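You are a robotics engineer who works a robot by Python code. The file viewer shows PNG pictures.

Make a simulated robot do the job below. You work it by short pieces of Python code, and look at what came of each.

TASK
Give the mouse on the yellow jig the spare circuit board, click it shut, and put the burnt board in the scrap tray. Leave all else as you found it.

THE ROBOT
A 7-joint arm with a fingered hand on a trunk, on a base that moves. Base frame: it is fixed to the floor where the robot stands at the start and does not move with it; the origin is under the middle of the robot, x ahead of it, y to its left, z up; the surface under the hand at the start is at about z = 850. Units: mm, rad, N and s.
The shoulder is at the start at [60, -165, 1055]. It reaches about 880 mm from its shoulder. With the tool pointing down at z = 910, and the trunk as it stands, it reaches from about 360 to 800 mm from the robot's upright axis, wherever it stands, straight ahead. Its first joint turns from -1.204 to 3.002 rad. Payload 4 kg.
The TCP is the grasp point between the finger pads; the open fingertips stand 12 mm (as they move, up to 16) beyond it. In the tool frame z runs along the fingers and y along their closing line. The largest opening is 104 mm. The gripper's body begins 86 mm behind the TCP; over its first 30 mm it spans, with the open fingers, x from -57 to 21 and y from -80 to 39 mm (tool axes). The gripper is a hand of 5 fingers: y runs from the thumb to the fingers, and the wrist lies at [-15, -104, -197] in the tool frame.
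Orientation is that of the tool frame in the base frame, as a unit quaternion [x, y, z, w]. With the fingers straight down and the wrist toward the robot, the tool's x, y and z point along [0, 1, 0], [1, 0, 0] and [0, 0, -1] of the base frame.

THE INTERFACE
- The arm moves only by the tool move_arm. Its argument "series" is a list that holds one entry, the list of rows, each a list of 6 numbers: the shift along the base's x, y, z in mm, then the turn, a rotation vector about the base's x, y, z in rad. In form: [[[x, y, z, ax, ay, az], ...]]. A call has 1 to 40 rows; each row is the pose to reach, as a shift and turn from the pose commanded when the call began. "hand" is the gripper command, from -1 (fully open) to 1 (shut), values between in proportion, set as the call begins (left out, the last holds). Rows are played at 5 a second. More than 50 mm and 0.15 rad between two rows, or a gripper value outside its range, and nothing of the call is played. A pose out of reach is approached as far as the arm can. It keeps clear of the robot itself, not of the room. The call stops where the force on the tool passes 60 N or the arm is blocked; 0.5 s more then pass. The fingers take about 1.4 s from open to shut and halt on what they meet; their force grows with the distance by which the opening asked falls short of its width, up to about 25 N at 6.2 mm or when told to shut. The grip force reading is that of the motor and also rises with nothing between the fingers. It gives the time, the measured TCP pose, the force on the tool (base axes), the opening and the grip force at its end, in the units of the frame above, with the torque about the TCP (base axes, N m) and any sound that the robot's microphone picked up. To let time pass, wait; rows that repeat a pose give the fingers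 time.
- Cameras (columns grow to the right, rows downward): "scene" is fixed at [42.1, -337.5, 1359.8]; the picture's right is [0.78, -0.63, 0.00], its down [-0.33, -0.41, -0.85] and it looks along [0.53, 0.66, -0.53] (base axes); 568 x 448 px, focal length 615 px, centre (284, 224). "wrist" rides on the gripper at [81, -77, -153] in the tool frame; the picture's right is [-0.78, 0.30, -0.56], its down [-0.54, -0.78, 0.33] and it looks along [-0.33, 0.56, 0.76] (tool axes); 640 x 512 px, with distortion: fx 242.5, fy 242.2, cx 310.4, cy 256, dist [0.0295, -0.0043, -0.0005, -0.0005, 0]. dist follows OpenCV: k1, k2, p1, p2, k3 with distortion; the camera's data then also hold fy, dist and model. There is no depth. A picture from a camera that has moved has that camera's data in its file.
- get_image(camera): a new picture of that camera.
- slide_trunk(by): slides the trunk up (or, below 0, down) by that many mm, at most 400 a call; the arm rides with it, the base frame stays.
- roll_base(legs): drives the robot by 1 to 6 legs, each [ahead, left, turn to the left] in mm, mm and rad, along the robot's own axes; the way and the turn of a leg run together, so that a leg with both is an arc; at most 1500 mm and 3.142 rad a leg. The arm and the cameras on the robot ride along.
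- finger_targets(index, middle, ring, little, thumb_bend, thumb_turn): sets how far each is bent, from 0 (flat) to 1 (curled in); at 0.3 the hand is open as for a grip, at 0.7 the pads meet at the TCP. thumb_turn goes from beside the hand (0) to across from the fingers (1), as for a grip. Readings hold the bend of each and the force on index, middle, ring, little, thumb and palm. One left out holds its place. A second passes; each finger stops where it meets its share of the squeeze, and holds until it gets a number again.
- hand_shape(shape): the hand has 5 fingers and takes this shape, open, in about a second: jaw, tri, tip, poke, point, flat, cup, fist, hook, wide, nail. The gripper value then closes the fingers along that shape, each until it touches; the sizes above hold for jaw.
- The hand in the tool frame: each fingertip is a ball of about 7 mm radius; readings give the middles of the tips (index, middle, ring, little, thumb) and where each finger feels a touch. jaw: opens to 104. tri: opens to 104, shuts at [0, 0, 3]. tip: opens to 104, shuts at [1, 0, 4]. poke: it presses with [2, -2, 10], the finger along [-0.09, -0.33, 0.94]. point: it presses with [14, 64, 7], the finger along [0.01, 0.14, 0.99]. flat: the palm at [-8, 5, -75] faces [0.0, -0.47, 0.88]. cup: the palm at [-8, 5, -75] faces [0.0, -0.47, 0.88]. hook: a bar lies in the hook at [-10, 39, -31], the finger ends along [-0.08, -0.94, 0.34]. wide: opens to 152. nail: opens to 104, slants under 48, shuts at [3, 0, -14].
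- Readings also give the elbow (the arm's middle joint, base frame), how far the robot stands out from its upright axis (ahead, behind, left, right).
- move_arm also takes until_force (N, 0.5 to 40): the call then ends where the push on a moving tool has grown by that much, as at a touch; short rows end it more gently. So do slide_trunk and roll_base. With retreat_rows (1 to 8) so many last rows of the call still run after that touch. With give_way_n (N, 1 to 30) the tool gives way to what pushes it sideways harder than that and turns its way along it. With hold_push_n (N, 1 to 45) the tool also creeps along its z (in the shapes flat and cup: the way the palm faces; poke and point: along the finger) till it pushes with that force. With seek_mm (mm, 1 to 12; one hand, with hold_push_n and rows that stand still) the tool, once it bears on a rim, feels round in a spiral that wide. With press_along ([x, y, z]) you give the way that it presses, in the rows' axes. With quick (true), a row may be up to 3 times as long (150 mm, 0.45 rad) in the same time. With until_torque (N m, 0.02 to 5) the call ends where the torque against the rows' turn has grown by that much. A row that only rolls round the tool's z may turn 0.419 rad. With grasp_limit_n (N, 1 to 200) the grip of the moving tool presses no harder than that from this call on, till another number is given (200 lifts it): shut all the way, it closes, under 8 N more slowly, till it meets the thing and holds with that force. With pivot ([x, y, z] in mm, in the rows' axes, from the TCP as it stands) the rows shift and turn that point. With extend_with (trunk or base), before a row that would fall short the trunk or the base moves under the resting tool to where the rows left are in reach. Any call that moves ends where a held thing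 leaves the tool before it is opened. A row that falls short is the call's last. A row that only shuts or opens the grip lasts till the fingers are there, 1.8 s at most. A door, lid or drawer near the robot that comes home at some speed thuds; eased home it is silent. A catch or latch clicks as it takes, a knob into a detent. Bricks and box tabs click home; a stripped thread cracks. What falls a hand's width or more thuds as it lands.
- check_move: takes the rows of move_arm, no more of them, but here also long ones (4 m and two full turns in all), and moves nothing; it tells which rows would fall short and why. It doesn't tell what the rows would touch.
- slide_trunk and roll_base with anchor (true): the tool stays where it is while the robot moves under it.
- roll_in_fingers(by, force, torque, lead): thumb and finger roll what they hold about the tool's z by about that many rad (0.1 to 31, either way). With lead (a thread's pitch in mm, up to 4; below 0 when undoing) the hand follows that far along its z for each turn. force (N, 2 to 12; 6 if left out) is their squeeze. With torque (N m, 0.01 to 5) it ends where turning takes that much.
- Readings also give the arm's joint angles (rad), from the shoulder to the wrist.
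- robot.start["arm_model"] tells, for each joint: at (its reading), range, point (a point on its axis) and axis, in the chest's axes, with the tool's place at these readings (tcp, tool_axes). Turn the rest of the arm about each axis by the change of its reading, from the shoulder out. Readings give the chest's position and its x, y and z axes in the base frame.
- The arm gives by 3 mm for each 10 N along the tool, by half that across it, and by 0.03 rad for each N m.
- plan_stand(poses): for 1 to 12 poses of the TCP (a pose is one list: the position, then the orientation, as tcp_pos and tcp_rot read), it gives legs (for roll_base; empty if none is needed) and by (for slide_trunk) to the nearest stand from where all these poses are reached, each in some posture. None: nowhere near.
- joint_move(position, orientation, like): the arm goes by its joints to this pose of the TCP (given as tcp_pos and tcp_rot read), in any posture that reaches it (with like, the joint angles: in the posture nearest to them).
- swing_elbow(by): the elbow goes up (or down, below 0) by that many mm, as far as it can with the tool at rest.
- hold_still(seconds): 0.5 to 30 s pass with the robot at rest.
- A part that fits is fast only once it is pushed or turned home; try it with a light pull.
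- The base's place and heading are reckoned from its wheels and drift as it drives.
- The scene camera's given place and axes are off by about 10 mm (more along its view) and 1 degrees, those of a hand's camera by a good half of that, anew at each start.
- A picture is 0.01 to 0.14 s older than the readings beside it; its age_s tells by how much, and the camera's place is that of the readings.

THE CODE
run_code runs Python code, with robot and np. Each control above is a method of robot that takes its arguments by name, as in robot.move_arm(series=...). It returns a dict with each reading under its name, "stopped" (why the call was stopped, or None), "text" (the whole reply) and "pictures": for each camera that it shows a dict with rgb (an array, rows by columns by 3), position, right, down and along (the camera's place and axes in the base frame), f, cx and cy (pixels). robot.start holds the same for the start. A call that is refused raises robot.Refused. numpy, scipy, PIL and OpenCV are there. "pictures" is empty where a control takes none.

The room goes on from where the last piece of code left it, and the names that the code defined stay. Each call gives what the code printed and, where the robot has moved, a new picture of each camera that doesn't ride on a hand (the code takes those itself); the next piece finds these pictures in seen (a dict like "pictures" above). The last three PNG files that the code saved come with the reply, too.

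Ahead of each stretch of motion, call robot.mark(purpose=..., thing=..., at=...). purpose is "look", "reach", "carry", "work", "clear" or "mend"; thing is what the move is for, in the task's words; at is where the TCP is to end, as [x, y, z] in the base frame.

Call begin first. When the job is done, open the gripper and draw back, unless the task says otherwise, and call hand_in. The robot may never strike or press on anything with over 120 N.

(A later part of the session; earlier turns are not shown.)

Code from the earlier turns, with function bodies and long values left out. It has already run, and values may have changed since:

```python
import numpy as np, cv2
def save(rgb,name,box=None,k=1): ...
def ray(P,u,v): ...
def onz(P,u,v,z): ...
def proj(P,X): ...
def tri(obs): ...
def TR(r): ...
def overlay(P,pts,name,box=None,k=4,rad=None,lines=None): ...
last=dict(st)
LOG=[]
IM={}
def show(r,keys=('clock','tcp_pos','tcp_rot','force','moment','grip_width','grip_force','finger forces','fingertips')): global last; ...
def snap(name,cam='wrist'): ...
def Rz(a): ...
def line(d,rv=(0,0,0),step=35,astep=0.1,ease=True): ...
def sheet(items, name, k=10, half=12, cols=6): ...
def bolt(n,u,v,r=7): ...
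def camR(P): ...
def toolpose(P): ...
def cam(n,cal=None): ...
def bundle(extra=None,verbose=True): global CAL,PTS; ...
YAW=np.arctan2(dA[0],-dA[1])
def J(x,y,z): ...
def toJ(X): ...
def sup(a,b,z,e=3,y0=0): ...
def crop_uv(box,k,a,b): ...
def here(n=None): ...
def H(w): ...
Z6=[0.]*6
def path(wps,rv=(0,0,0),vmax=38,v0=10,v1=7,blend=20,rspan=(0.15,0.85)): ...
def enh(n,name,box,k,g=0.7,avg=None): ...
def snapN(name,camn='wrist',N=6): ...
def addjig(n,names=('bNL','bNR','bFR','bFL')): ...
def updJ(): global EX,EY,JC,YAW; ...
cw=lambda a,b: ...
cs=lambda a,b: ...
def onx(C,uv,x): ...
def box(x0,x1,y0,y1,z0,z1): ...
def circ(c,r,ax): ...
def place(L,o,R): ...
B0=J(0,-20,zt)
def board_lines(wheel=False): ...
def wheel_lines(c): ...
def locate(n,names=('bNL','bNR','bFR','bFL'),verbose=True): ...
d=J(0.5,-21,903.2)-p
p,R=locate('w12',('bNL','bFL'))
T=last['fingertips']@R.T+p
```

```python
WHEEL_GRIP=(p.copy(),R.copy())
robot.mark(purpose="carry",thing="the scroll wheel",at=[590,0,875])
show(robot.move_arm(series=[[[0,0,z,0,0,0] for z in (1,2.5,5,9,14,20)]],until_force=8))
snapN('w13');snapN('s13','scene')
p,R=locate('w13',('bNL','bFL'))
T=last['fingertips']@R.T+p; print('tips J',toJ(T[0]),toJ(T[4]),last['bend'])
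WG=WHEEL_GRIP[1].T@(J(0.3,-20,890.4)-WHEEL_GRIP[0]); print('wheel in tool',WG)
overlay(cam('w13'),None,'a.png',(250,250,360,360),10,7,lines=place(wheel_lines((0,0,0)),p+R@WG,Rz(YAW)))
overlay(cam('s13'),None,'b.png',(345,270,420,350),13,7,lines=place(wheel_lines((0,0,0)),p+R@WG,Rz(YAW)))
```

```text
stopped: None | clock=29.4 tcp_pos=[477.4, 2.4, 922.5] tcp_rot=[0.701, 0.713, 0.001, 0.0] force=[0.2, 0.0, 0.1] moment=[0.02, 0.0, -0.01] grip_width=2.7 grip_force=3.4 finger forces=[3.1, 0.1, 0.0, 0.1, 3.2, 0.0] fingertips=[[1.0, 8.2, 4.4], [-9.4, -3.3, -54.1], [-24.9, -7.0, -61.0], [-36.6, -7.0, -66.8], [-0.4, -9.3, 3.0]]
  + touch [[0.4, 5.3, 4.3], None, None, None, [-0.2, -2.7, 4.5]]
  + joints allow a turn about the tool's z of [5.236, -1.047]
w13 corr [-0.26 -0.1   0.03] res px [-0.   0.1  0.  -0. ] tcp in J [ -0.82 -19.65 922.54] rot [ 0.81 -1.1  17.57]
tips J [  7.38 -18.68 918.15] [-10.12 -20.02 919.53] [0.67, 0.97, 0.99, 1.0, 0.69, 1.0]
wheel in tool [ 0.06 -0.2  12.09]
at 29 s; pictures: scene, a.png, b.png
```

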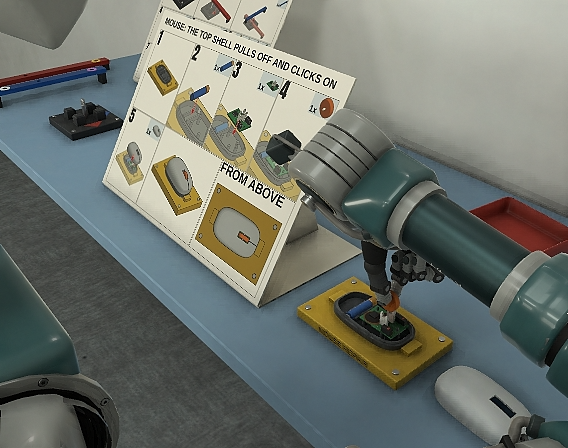

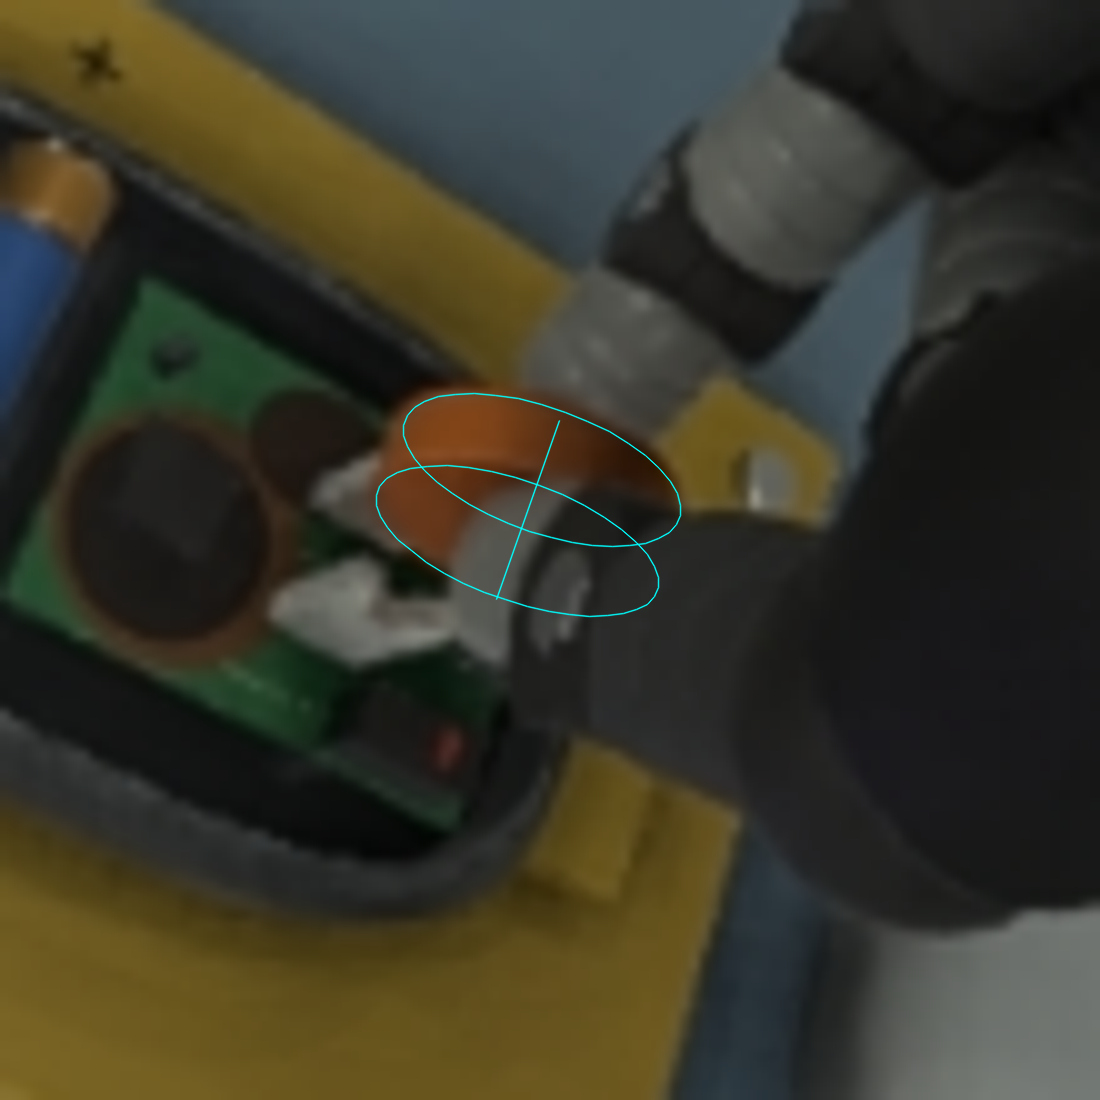

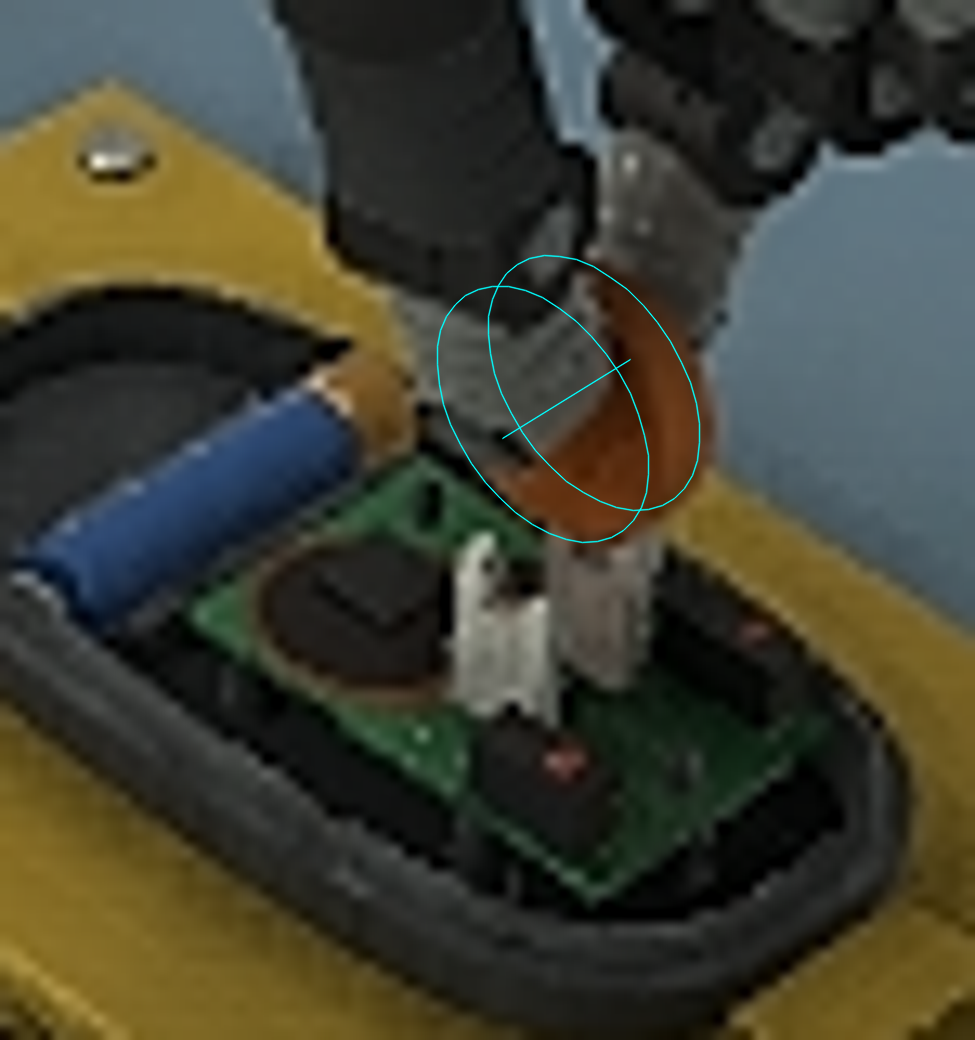

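```python
WP=np.array([578.,0,874.2])
robot.mark(purpose="carry",thing="the scroll wheel",at=WP.tolist())
d=WP-p
show(robot.move_arm(series=[path([[8,0,8],[d[0],d[1],6],[d[0],d[1],d[2]+6]],blend=30,vmax=28)]))
snapN('w14');snapN('s14','scene')
p,R=locate('w14',('bNL','bFL','bFR'))
print(p)
WG=WG+[0,0.7,0]
overlay(cam('w14'),None,'a.png',(250,250,360,360),10,7,lines=place(wheel_lines((0,0,0)),p+R@WG,Rz(YAW)))
save(IM['w14']['rgb'],'b.png',None,2)
```

```text
stopped: None | clock=31.2 tcp_pos=[578.8, -0.6, 879.4] tcp_rot=[0.7, 0.714, 0.0, 0.0] force=[-0.6, 0.3, -0.7] moment=[0.0, 0.0, -0.03] grip_width=2.4 grip_force=3.2 finger forces=[2.9, 0.0, 0.0, 0.0, 3.2, 0.0] fingertips=[[1.9, 9.8, 3.8], [-9.4, -3.3, -54.1], [-25.2, -5.8, -62.6], [-36.7, -6.7, -66.8], [-0.1, -7.9, 3.6]]
  + touch [[1.3, 5.8, 4.7], None, None, None, [0.9, -2.2, 3.8]]
  + joints allow a turn about the tool's z of [5.236, -0.873]
w14 corr [-0.5   0.66  0.16] res px [-0.  -0.1  0.   0.1] tcp in J [100.69 -23.74 879.88] rot [ 0.73 -1.25 19.92]
[578.56   0.59 879.88]
at 31 s; pictures: scene, a.png, b.png
```

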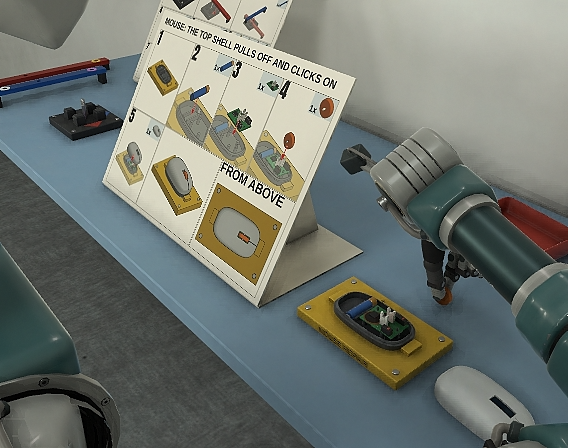

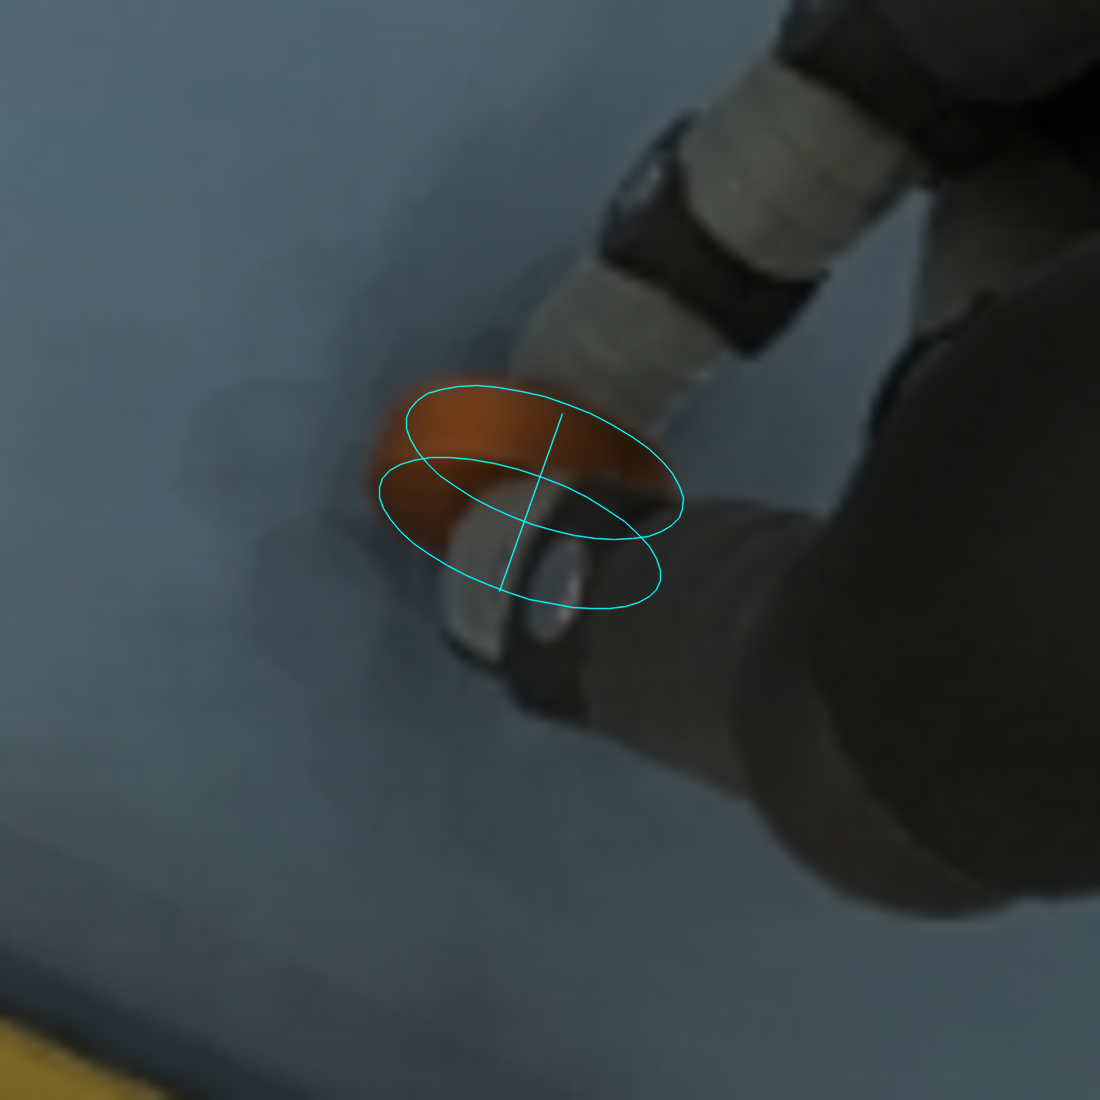

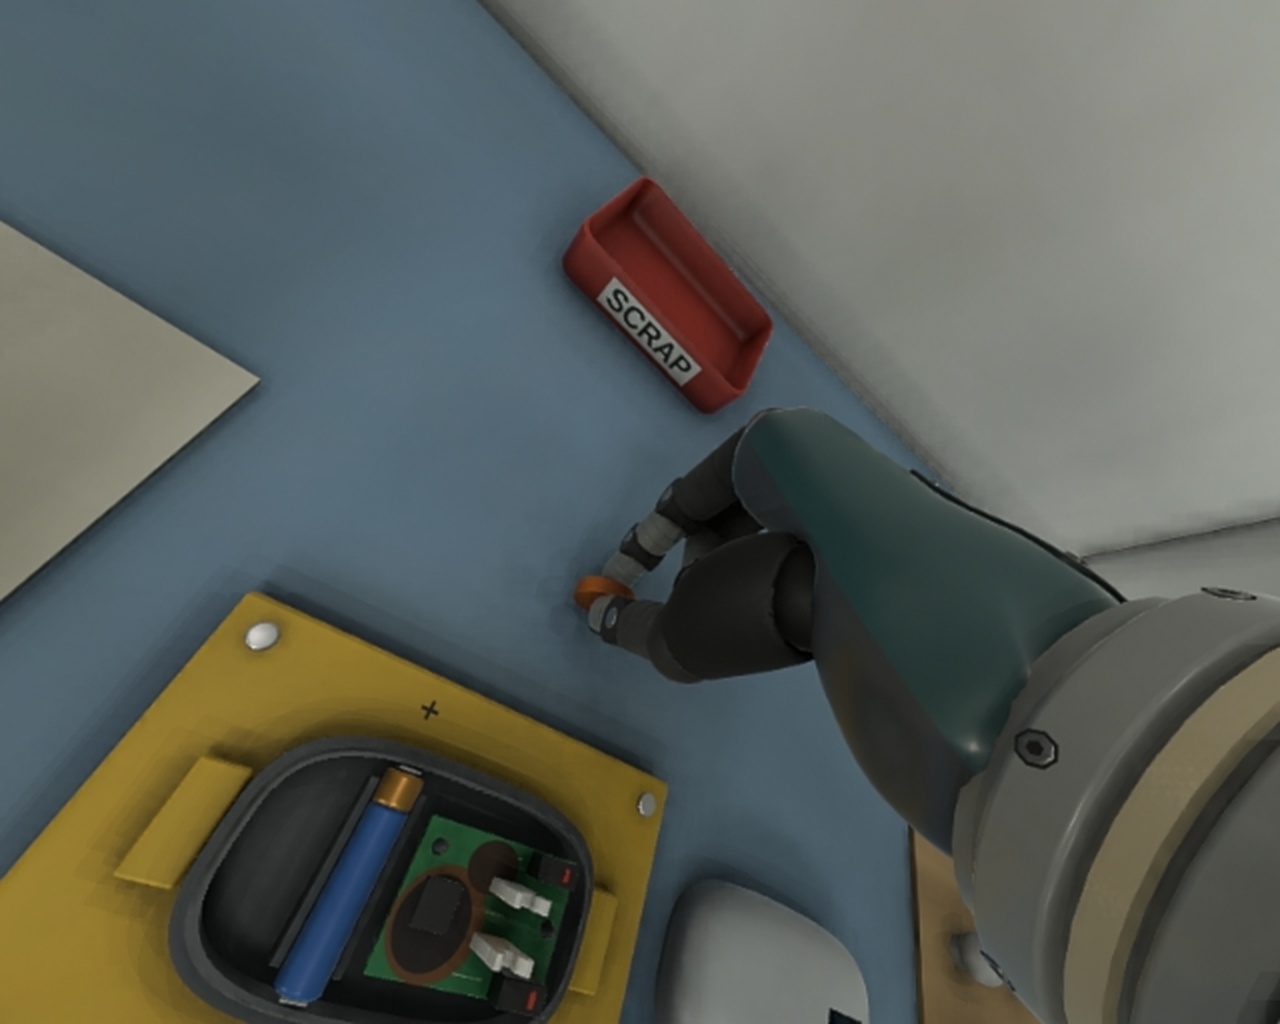

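```python
show(robot.move_arm(series=[[[0,0,-z,0,0,0] for z in (2,3.5,4.5,5.2,5.8,6.2)]],until_force=1.5))
snapN('w15');snapN('s15','scene')
p,R=locate('w15',('bFL','bFR'))
print(p)
overlay(cam('w15'),None,'a.png',(270,260,350,340),12,7,lines=place(wheel_lines((0,0,0)),p+R@WG,Rz(YAW)))
overlay(cam('s15'),None,'b.png',(415,265,475,325),14,7,lines=place(wheel_lines((0,0,0)),p+R@WG,Rz(YAW)))
enh('w15','c.png',(170,390,310,512),8)
```

```text
stopped: stopped in row 6: the force on the tool changed by as much as was asked; the commanded pose now lies on the row's line, as far along as the tool got | clock=33.0 tcp_pos=[579.9, -0.4, 873.7] tcp_rot=[0.7, 0.714, 0.0, 0.001] force=[-0.8, -0.4, 1.6] moment=[0.04, 0.01, 0.01] grip_width=2.4 grip_force=2.5 finger forces=[3.7, 0.0, 0.1, 0.0, 3.8, 0.1] fingertips=[[1.4, 9.1, 3.8], [-9.4, -3.3, -54.1], [-25.2, -5.8, -62.6], [-36.7, -6.7, -66.8], [-0.1, -7.9, 3.6]]
  + touch [[1.0, 5.3, 5.1], None, None, None, [1.5, -3.4, 3.6]]
  + joints allow a turn about the tool's z of [5.236, -0.873]
  + stopped in row 6 the force on the tool changed by as much as was asked; the commanded pose now lies on the row's line, as far along as the tool got
w15 corr [-0.66  0.28 -0.11] res px [ 0.  -0.  -0.1  0.1] tcp in J [100.57 -24.39 874.2 ] rot [ 0.89 -2.45 17.77]
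[578.44  -0.06 874.2 ]
at 33 s; pictures: scene, a.png, b.png, c.png
```

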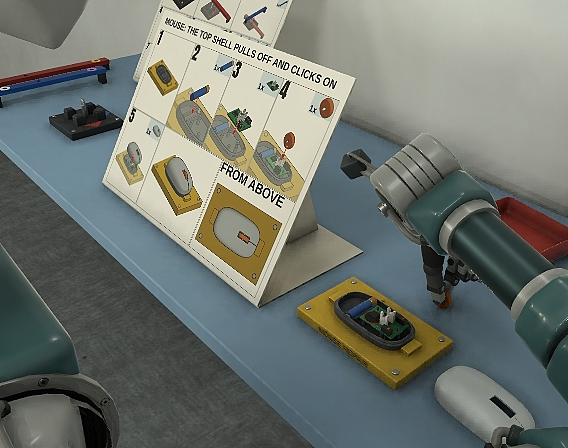

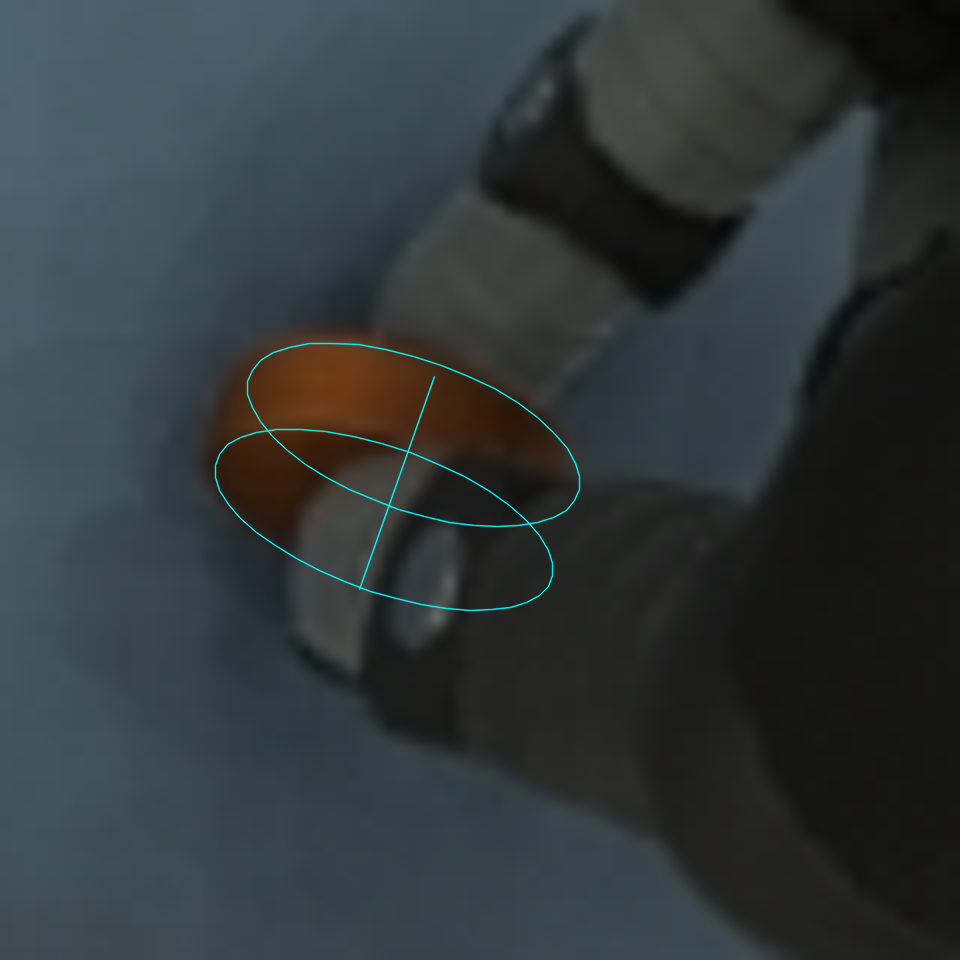

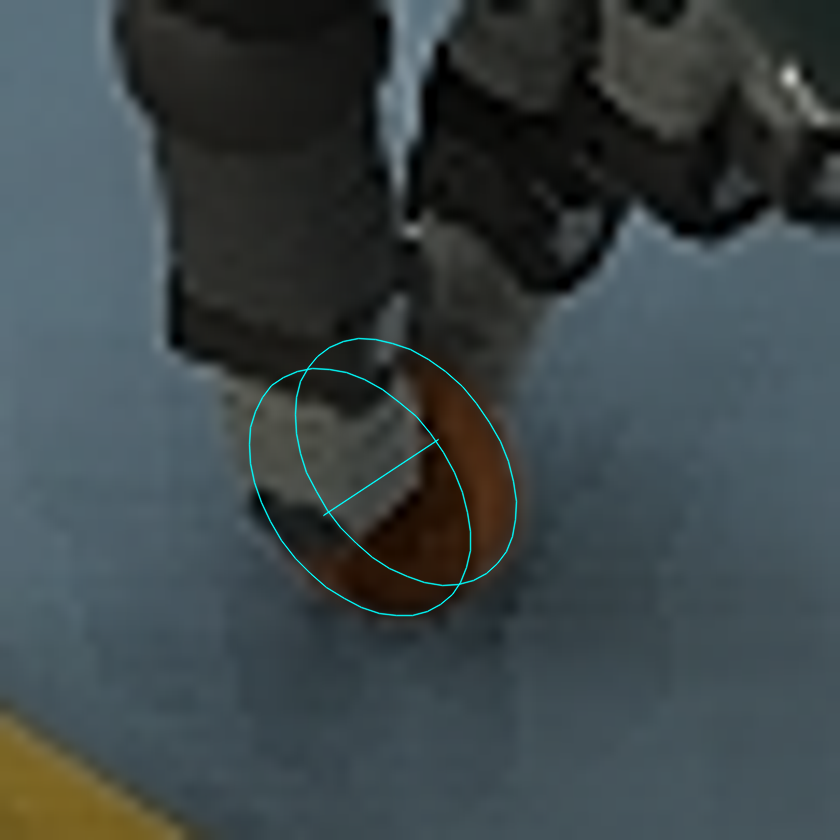

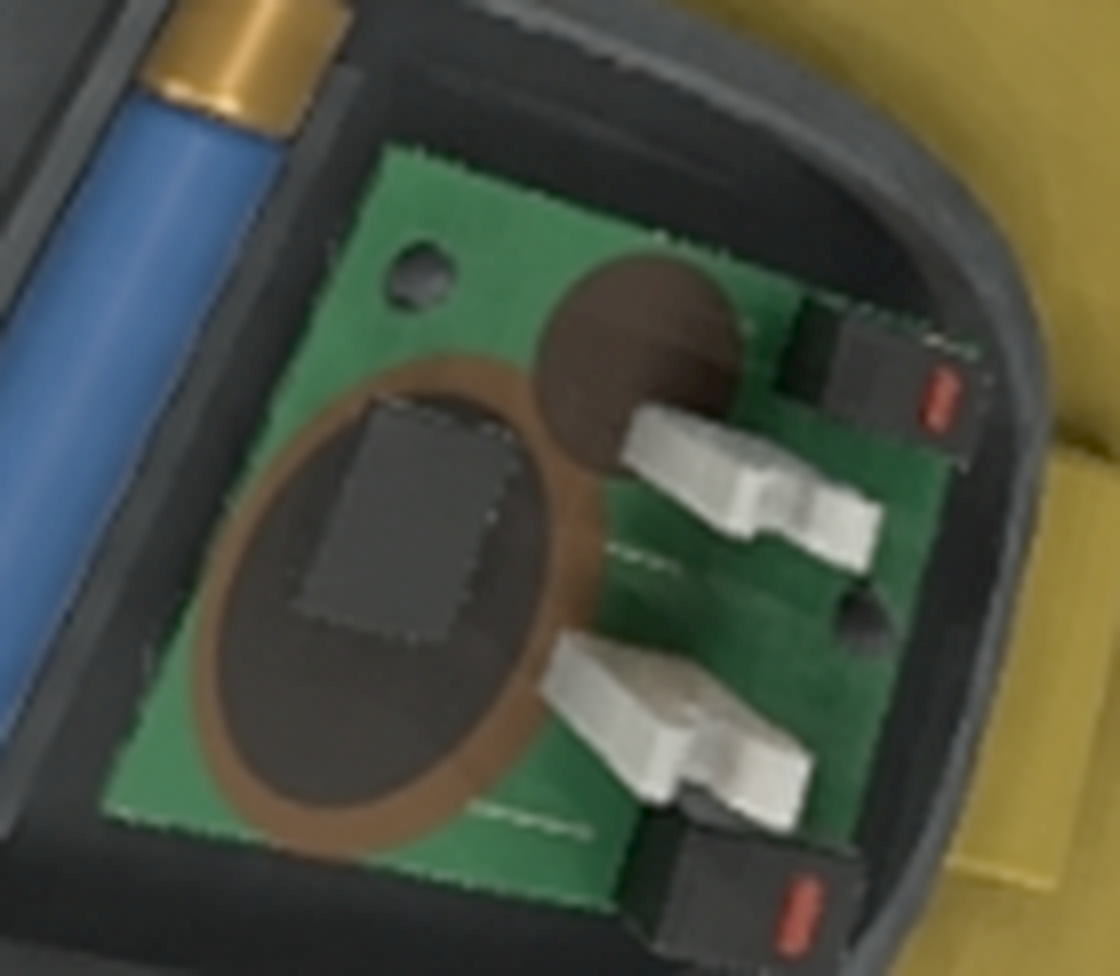

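```python
WHEEL_PARK=(p.copy(),R.copy())
robot.mark(purpose="clear",thing="the scroll wheel",at=(p+[0,0,25]).tolist())
show(robot.move_arm(series=[[[0,0,z,0,0,0] for z in (0.4,0.8,1.5,6,15,25)]],hand=H(30)))
snapN('w16');snapN('s16','scene')
p,R=locate('w16',('bFL','bFR'))
WPOS=WHEEL_PARK[0]+WHEEL_PARK[1]@WG
overlay(cam('w16'),None,'a.png',(245,260,345,350),11,7,lines=place(wheel_lines((0,0,0)),WPOS,Rz(YAW)))
overlay(cam('s16'),None,'b.png',(415,265,475,325),14,7,lines=place(wheel_lines((0,0,0)),WPOS,Rz(YAW)))
overlay(cam('w15'),None,'c.png',(170,390,310,512),8,lines=place(board_lines(),B0,Rz(YAW)))
```

```text
stopped: None | clock=35.9 tcp_pos=[579.3, 0.5, 898.5] tcp_rot=[0.7, 0.714, 0.0, 0.001] force=[0.0, 0.3, 0.4] moment=[-0.01, -0.01, -0.02] grip_width=28.4 grip_force=0.1 finger forces=[0.0, 0.0, 0.0, 0.0, 0.0, 0.0] fingertips=[[0.6, 21.1, 4.3], [-9.0, -2.7, -47.8], [-24.9, -6.8, -54.7], [-35.4, -9.0, -62.5], [-0.8, -23.7, 4.0]]
  + joints allow a turn about the tool's z of [2.618, -0.873]
w16 corr [-0.74 -0.13  0.18] res px [-0.1  0.1  0.1 -0.1] tcp in J [100.99 -24.22 898.74] rot [ 1.51 -1.8  16.78]
at 36 s; pictures: scene, a.png, b.png, c.png
```

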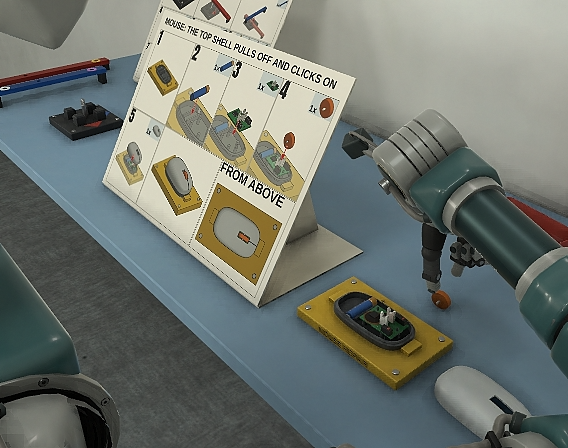

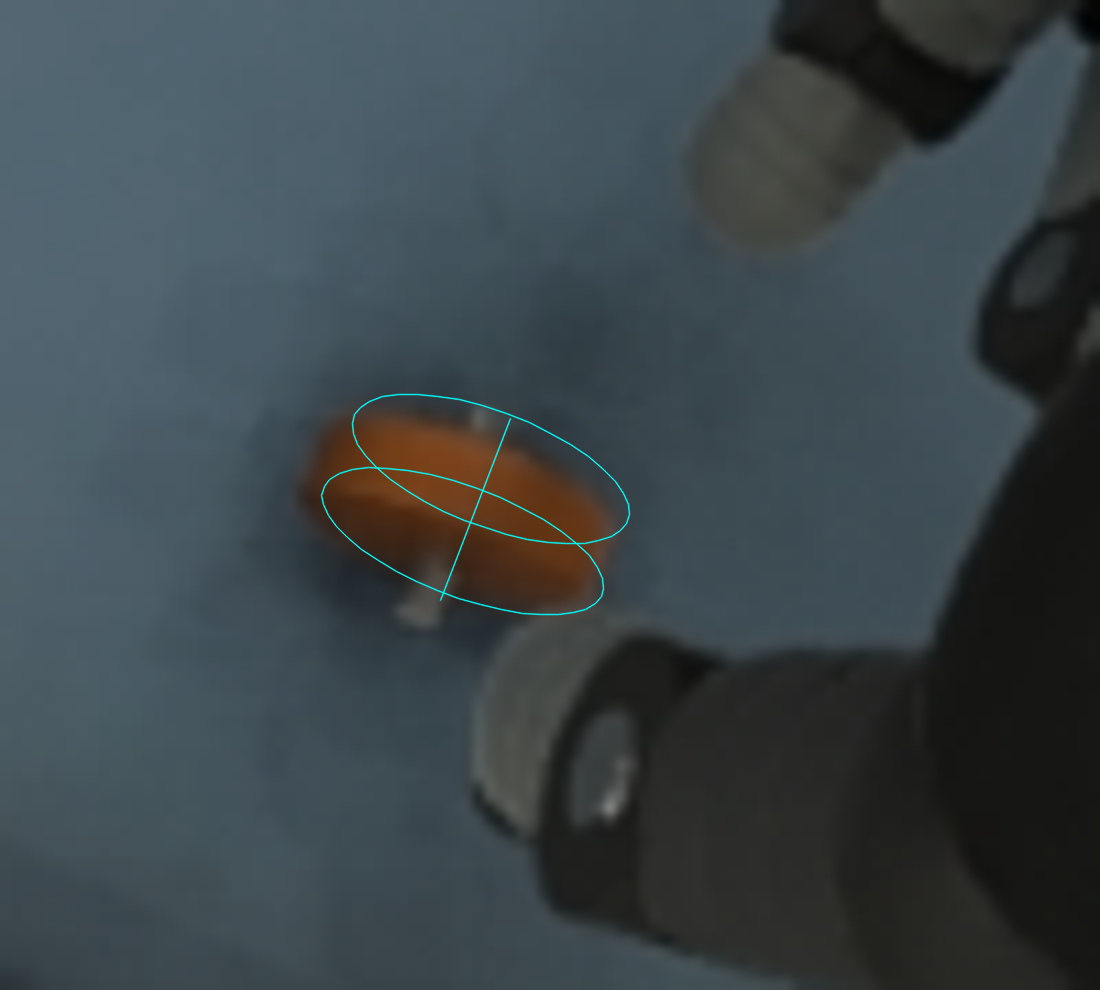

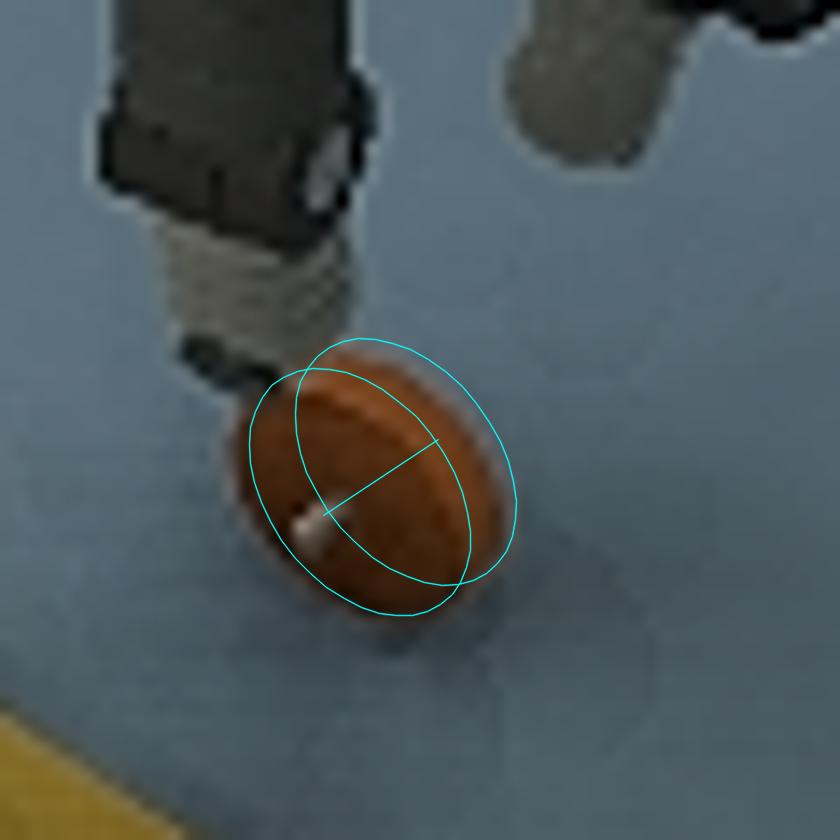

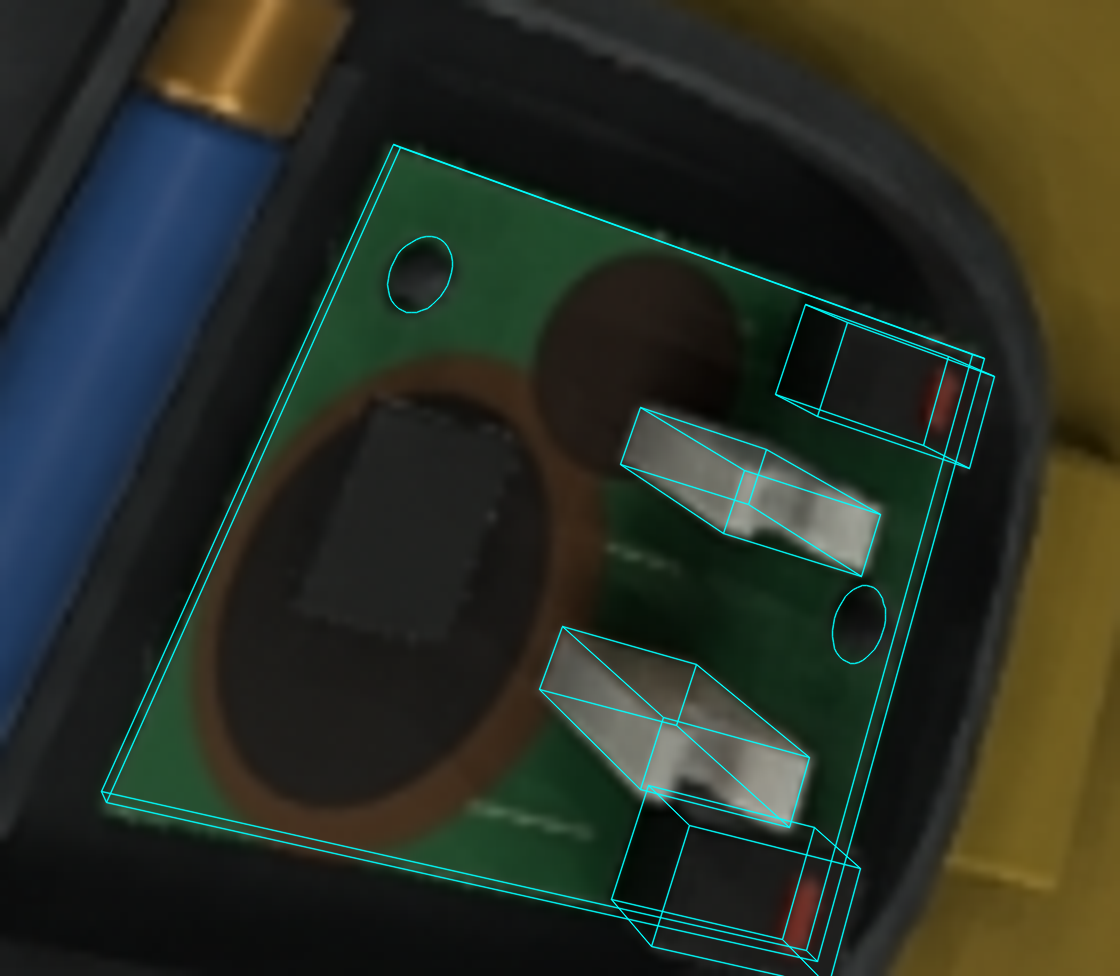

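```python
tgt=J(0.3,-19.8,899)
robot.mark(purpose="reach",thing="the burnt board",at=J(0.3,-19.8,892.3).tolist())
d=tgt-p
show(robot.move_arm(series=[path([[-15,0,24],[d[0],d[1],24],d],blend=22,vmax=30,v1=5)]))
snapN('w17');snapN('s17','scene')
p,R=locate('w17',('bNL','bFL'))
T=last['fingertips']@R.T+p; print('tips J',toJ(T[0]),toJ(T[4]),last['bend'])
overlay(cam('w17'),T[[0,4]],'a.png',(250,250,360,360),10,7,lines=place(board_lines(),B0,Rz(YAW)))
overlay(cam('s17'),T[[0,4]],'b.png',(345,270,460,350),9,7,lines=place(board_lines(),B0,Rz(YAW)))
```

```text
stopped: None | clock=37.7 tcp_pos=[477.4, 2.7, 900.4] tcp_rot=[0.7, 0.714, 0.0, 0.001] force=[0.7, -0.7, 0.0] moment=[0.01, 0.01, 0.04] grip_width=28.4 grip_force=0.0 finger forces=[0.1, 0.1, 0.1, 0.1, 0.1, 0.0] fingertips=[[0.6, 21.1, 4.3], [-9.0, -2.7, -47.8], [-24.9, -6.8, -54.7], [-35.4, -9.0, -62.5], [-0.8, -23.7, 4.0]]
  + joints allow a turn about the tool's z of [5.236, -1.047]
w17 corr [ 0.53 -0.66  0.06] res px [ 0.  -0.   0.1  0. ] tcp in J [  0.13 -18.96 899.66] rot [ 2.35 -1.05 18.75]
tips J [ 21.23 -18.4  895.38] [-23.57 -19.7  895.63] [0.58, 0.93, 0.95, 0.96, 0.6, 1.0]
at 38 s; pictures: scene, a.png, b.png
```

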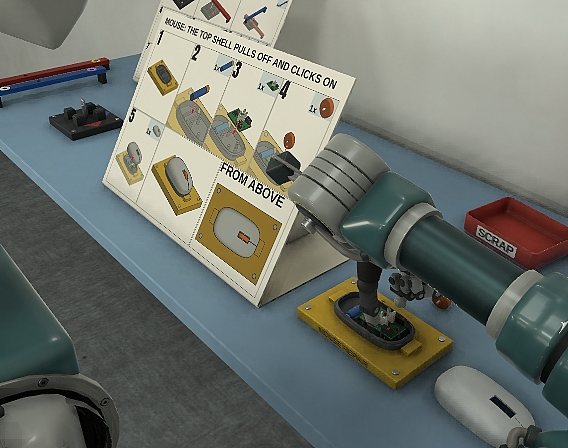

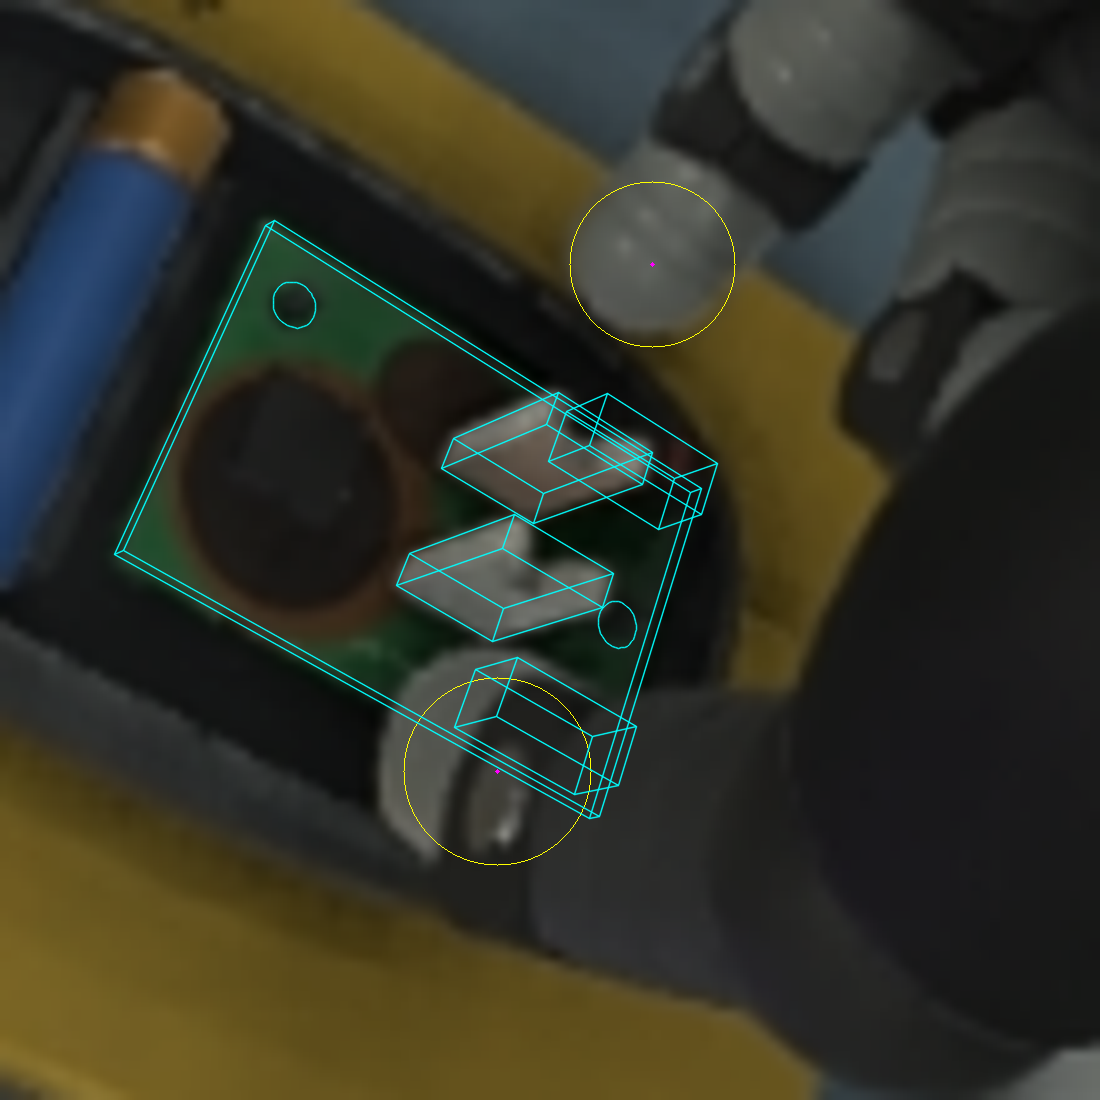

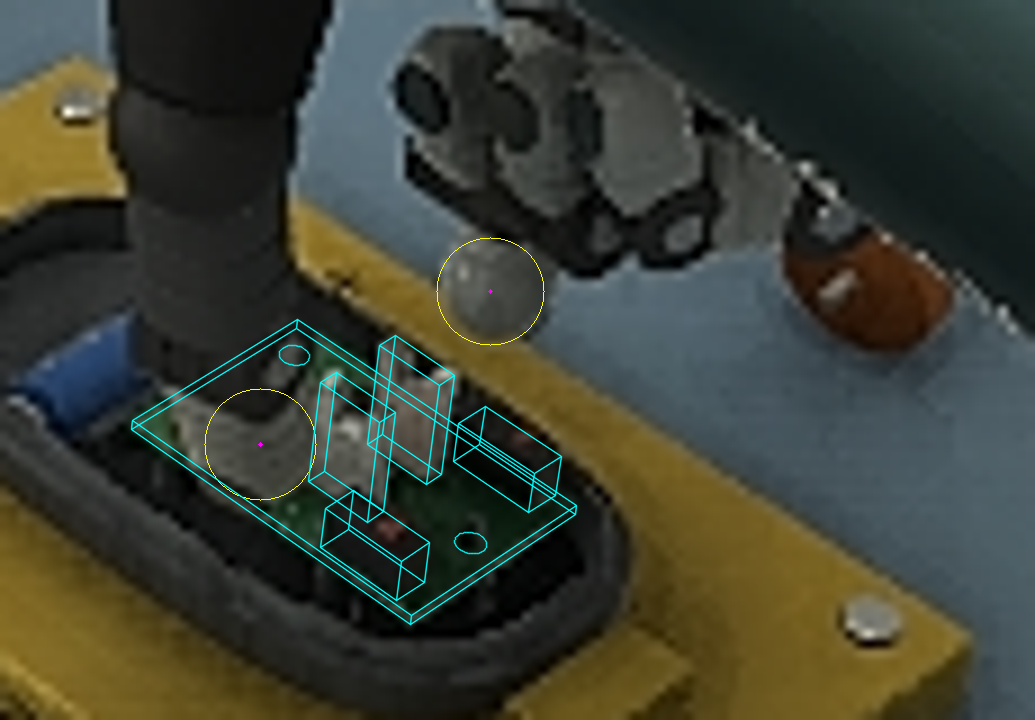

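```python
def mv(ds,**kw): return show(robot.move_arm(series=[[list(map(float,np.r_[d,np.zeros(6-len(d))])) for d in ds]],**kw))
d=J(0.2,-19.8,892.4)-p
mv([d*0.6,d])
mv([Z6,Z6,Z6],hand=1,grasp_limit_n=16)
snapN('w18');snapN('s18','scene')
p,R=locate('w18',('bNL','bFL'))
T=last['fingertips']@R.T+p; print('tips J',toJ(T[0]),toJ(T[4]),last['bend'])
for t in last['touch']:
    if t is not None: print('touch J',toJ(R@np.array(t)+p))
overlay(cam('w18'),T[[0,4]],'a.png',(250,250,360,360),10,7,lines=place(board_lines(),B0,Rz(YAW)))
overlay(cam('s18'),T[[0,4]],'b.png',(345,270,420,350),13,7,lines=place(board_lines(),B0,Rz(YAW)))
```

```text
stopped: None | clock=38.5 tcp_pos=[479.6, 2.1, 892.2] tcp_rot=[0.7, 0.714, 0.0, 0.001] force=[0.6, -0.1, -0.3] moment=[0.01, 0.02, 0.0] grip_width=28.4 grip_force=0.0 finger forces=[0.1, 0.1, 0.1, 0.0, 0.2, 0.1] fingertips=[[0.6, 21.1, 4.3], [-9.0, -2.7, -47.8], [-24.9, -6.8, -54.7], [-35.4, -9.0, -62.5], [-0.8, -23.7, 4.0]]
  + joints allow a turn about the tool's z of [5.236, -1.047]
stopped: None | clock=40.0 tcp_pos=[479.5, 2.5, 892.6] tcp_rot=[0.7, 0.714, 0.0, 0.001] force=[-1.3, 0.6, 0.5] moment=[-0.01, -0.01, -0.01] grip_width=14.7 grip_force=8.3 finger forces=[6.2, 0.0, 0.1, 0.0, 6.2, 0.2] fingertips=[[0.5, 11.4, 3.2], [-8.0, -2.2, -54.9], [-23.4, -7.2, -63.1], [-36.2, -5.9, -68.9], [1.6, -12.6, 2.5]]
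  + mean force [-0.25, 0.72, 0.38]
  + touch [[0.2, 7.3, 3.7], None, None, None, [0.0, -8.3, 2.8]]
  + joints allow a turn about the tool's z of [5.236, -1.047]
w18 corr [-0.72  0.43  0.06] res px [-0.1  0.   0.1 -0. ] tcp in J [  0.21 -19.71 891.75] rot [ 0.54 -1.59 17.74]
tips J [ 11.61 -19.25 888.57] [-12.38 -18.07 889.23] [0.66, 0.98, 1.0, 1.0, 0.65, 1.0]
touch J [  7.51 -19.54 888.06]
touch J [ -8.09 -19.68 888.93]
at 40 s; pictures: scene, a.png, b.png
```

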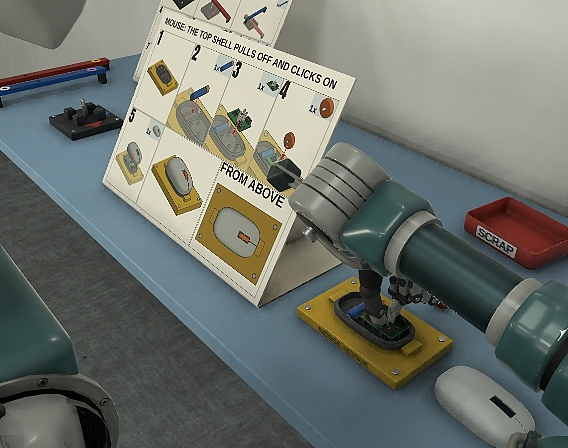

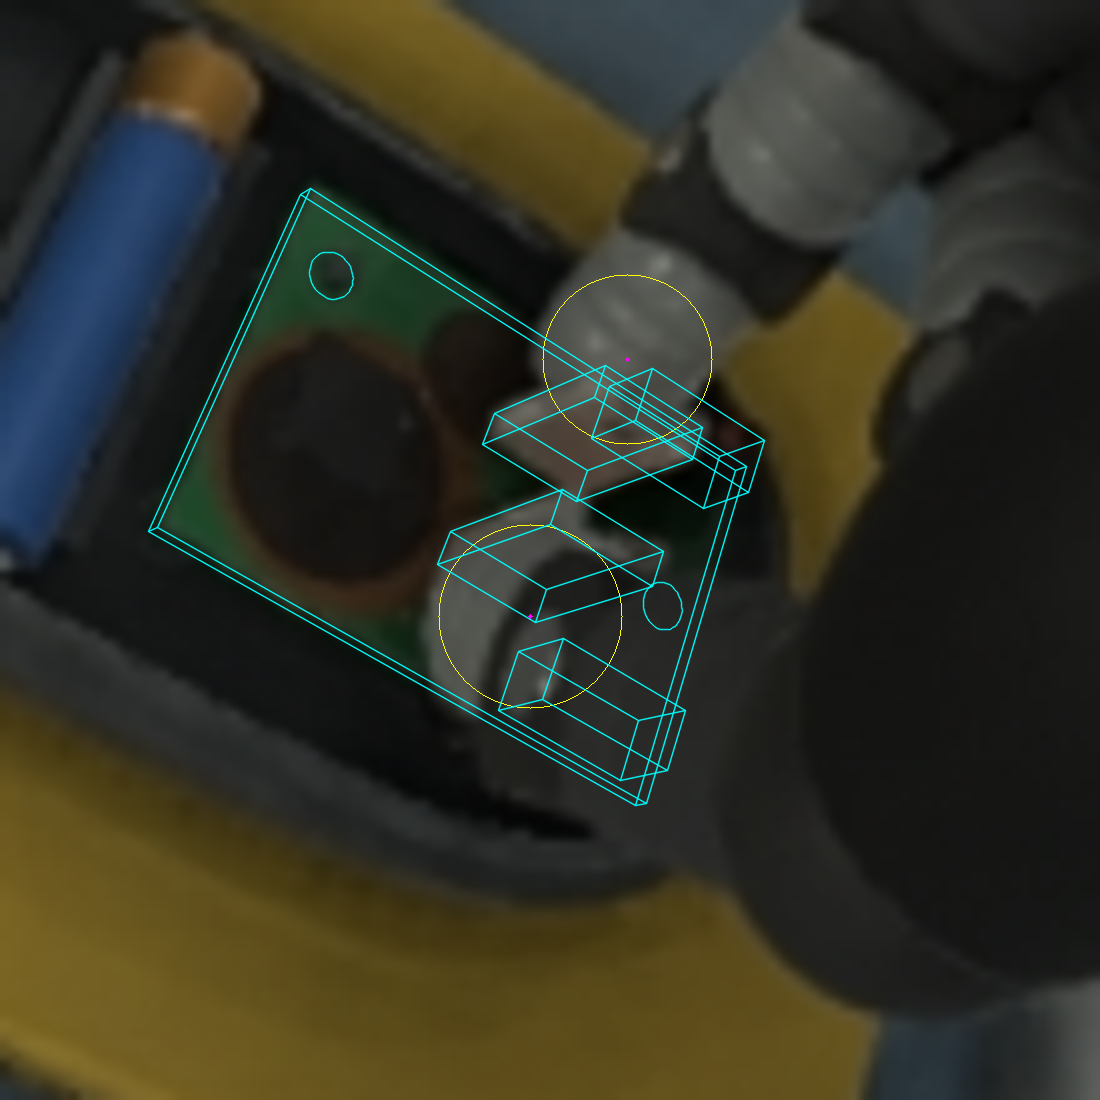

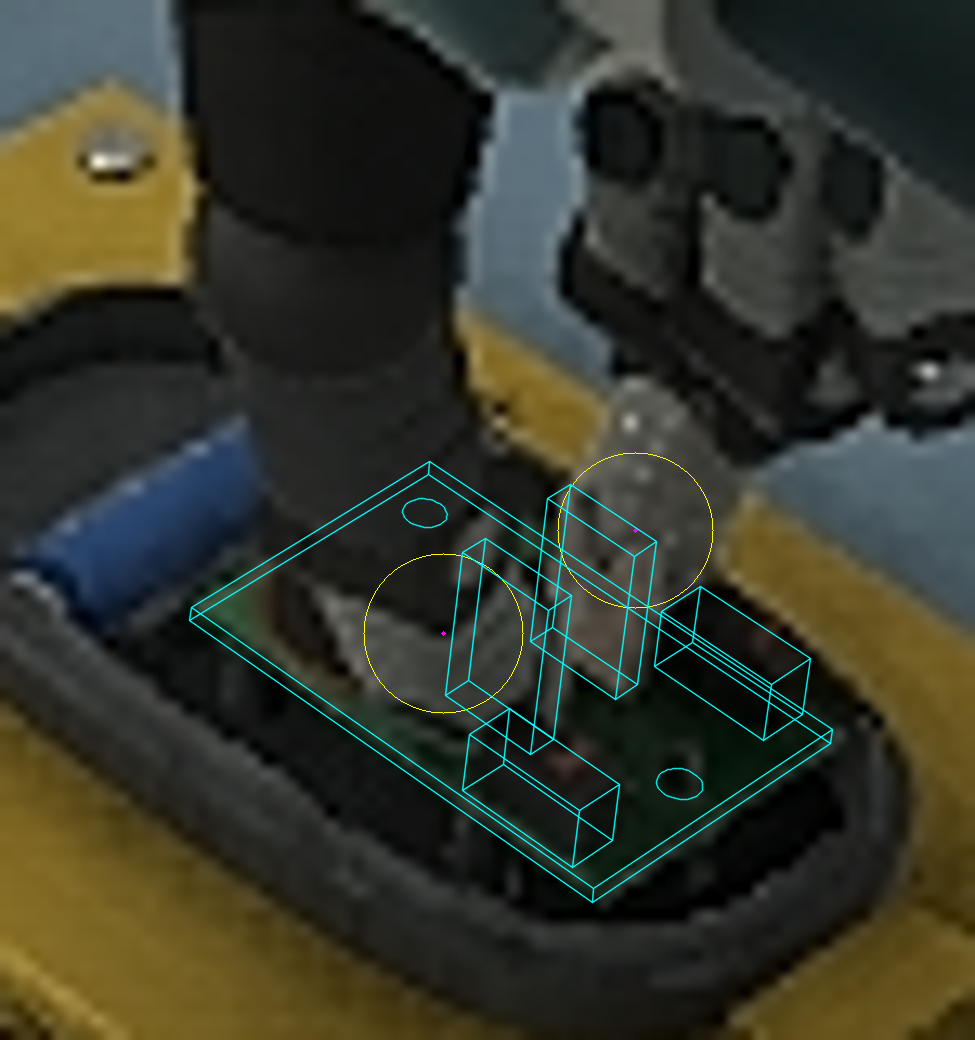

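```python
BOARD_GRIP=(p.copy(),R.copy())
BG=R.T@(B0-p); BR=R.T@Rz(YAW); print('board in tool',BG)
robot.mark(purpose="work",thing="the burnt board",at=(p+[0,0,14]).tolist())
mv([[0,0,z] for z in (1,2,3.5,5,7,10,14)],until_force=10)
snapN('w19');snapN('s19','scene')
p,R=locate('w19',('bNL','bFL'))
overlay(cam('w19'),None,'a.png',(250,250,360,360),10,7,lines=place(board_lines(),p+R@BG,R@BR))
overlay(cam('s19'),None,'b.png',(345,270,420,350),13,7,lines=place(board_lines(),p+R@BG,R@BR))
```

```text
board in tool [-0.29 -0.23 14.75]
stopped: None | clock=41.9 tcp_pos=[475.9, 2.3, 906.4] tcp_rot=[0.7, 0.714, 0.0, 0.0] force=[0.0, -0.4, 0.3] moment=[0.01, -0.01, 0.0] grip_width=14.2 grip_force=6.7 finger forces=[6.1, 0.0, 0.0, 0.0, 6.3, 0.0] fingertips=[[0.5, 11.4, 3.2], [-7.8, -1.9, -59.2], [-25.0, -4.4, -64.5], [-36.9, -5.2, -69.9], [0.8, -11.7, 3.0]]
  + touch [[0.5, 7.8, 2.2], None, None, None, [1.1, -7.6, 2.7]]
  + joints allow a turn about the tool's z of [5.236, -1.047]
w19 corr [-0.06 -0.33 -0.05] res px [ 0.  -0.   0.   0.1] tcp in J [ -0.87 -20.57 906.06] rot [ 0.22 -0.55 17.69]
at 42 s; pictures: scene, a.png, b.png
```

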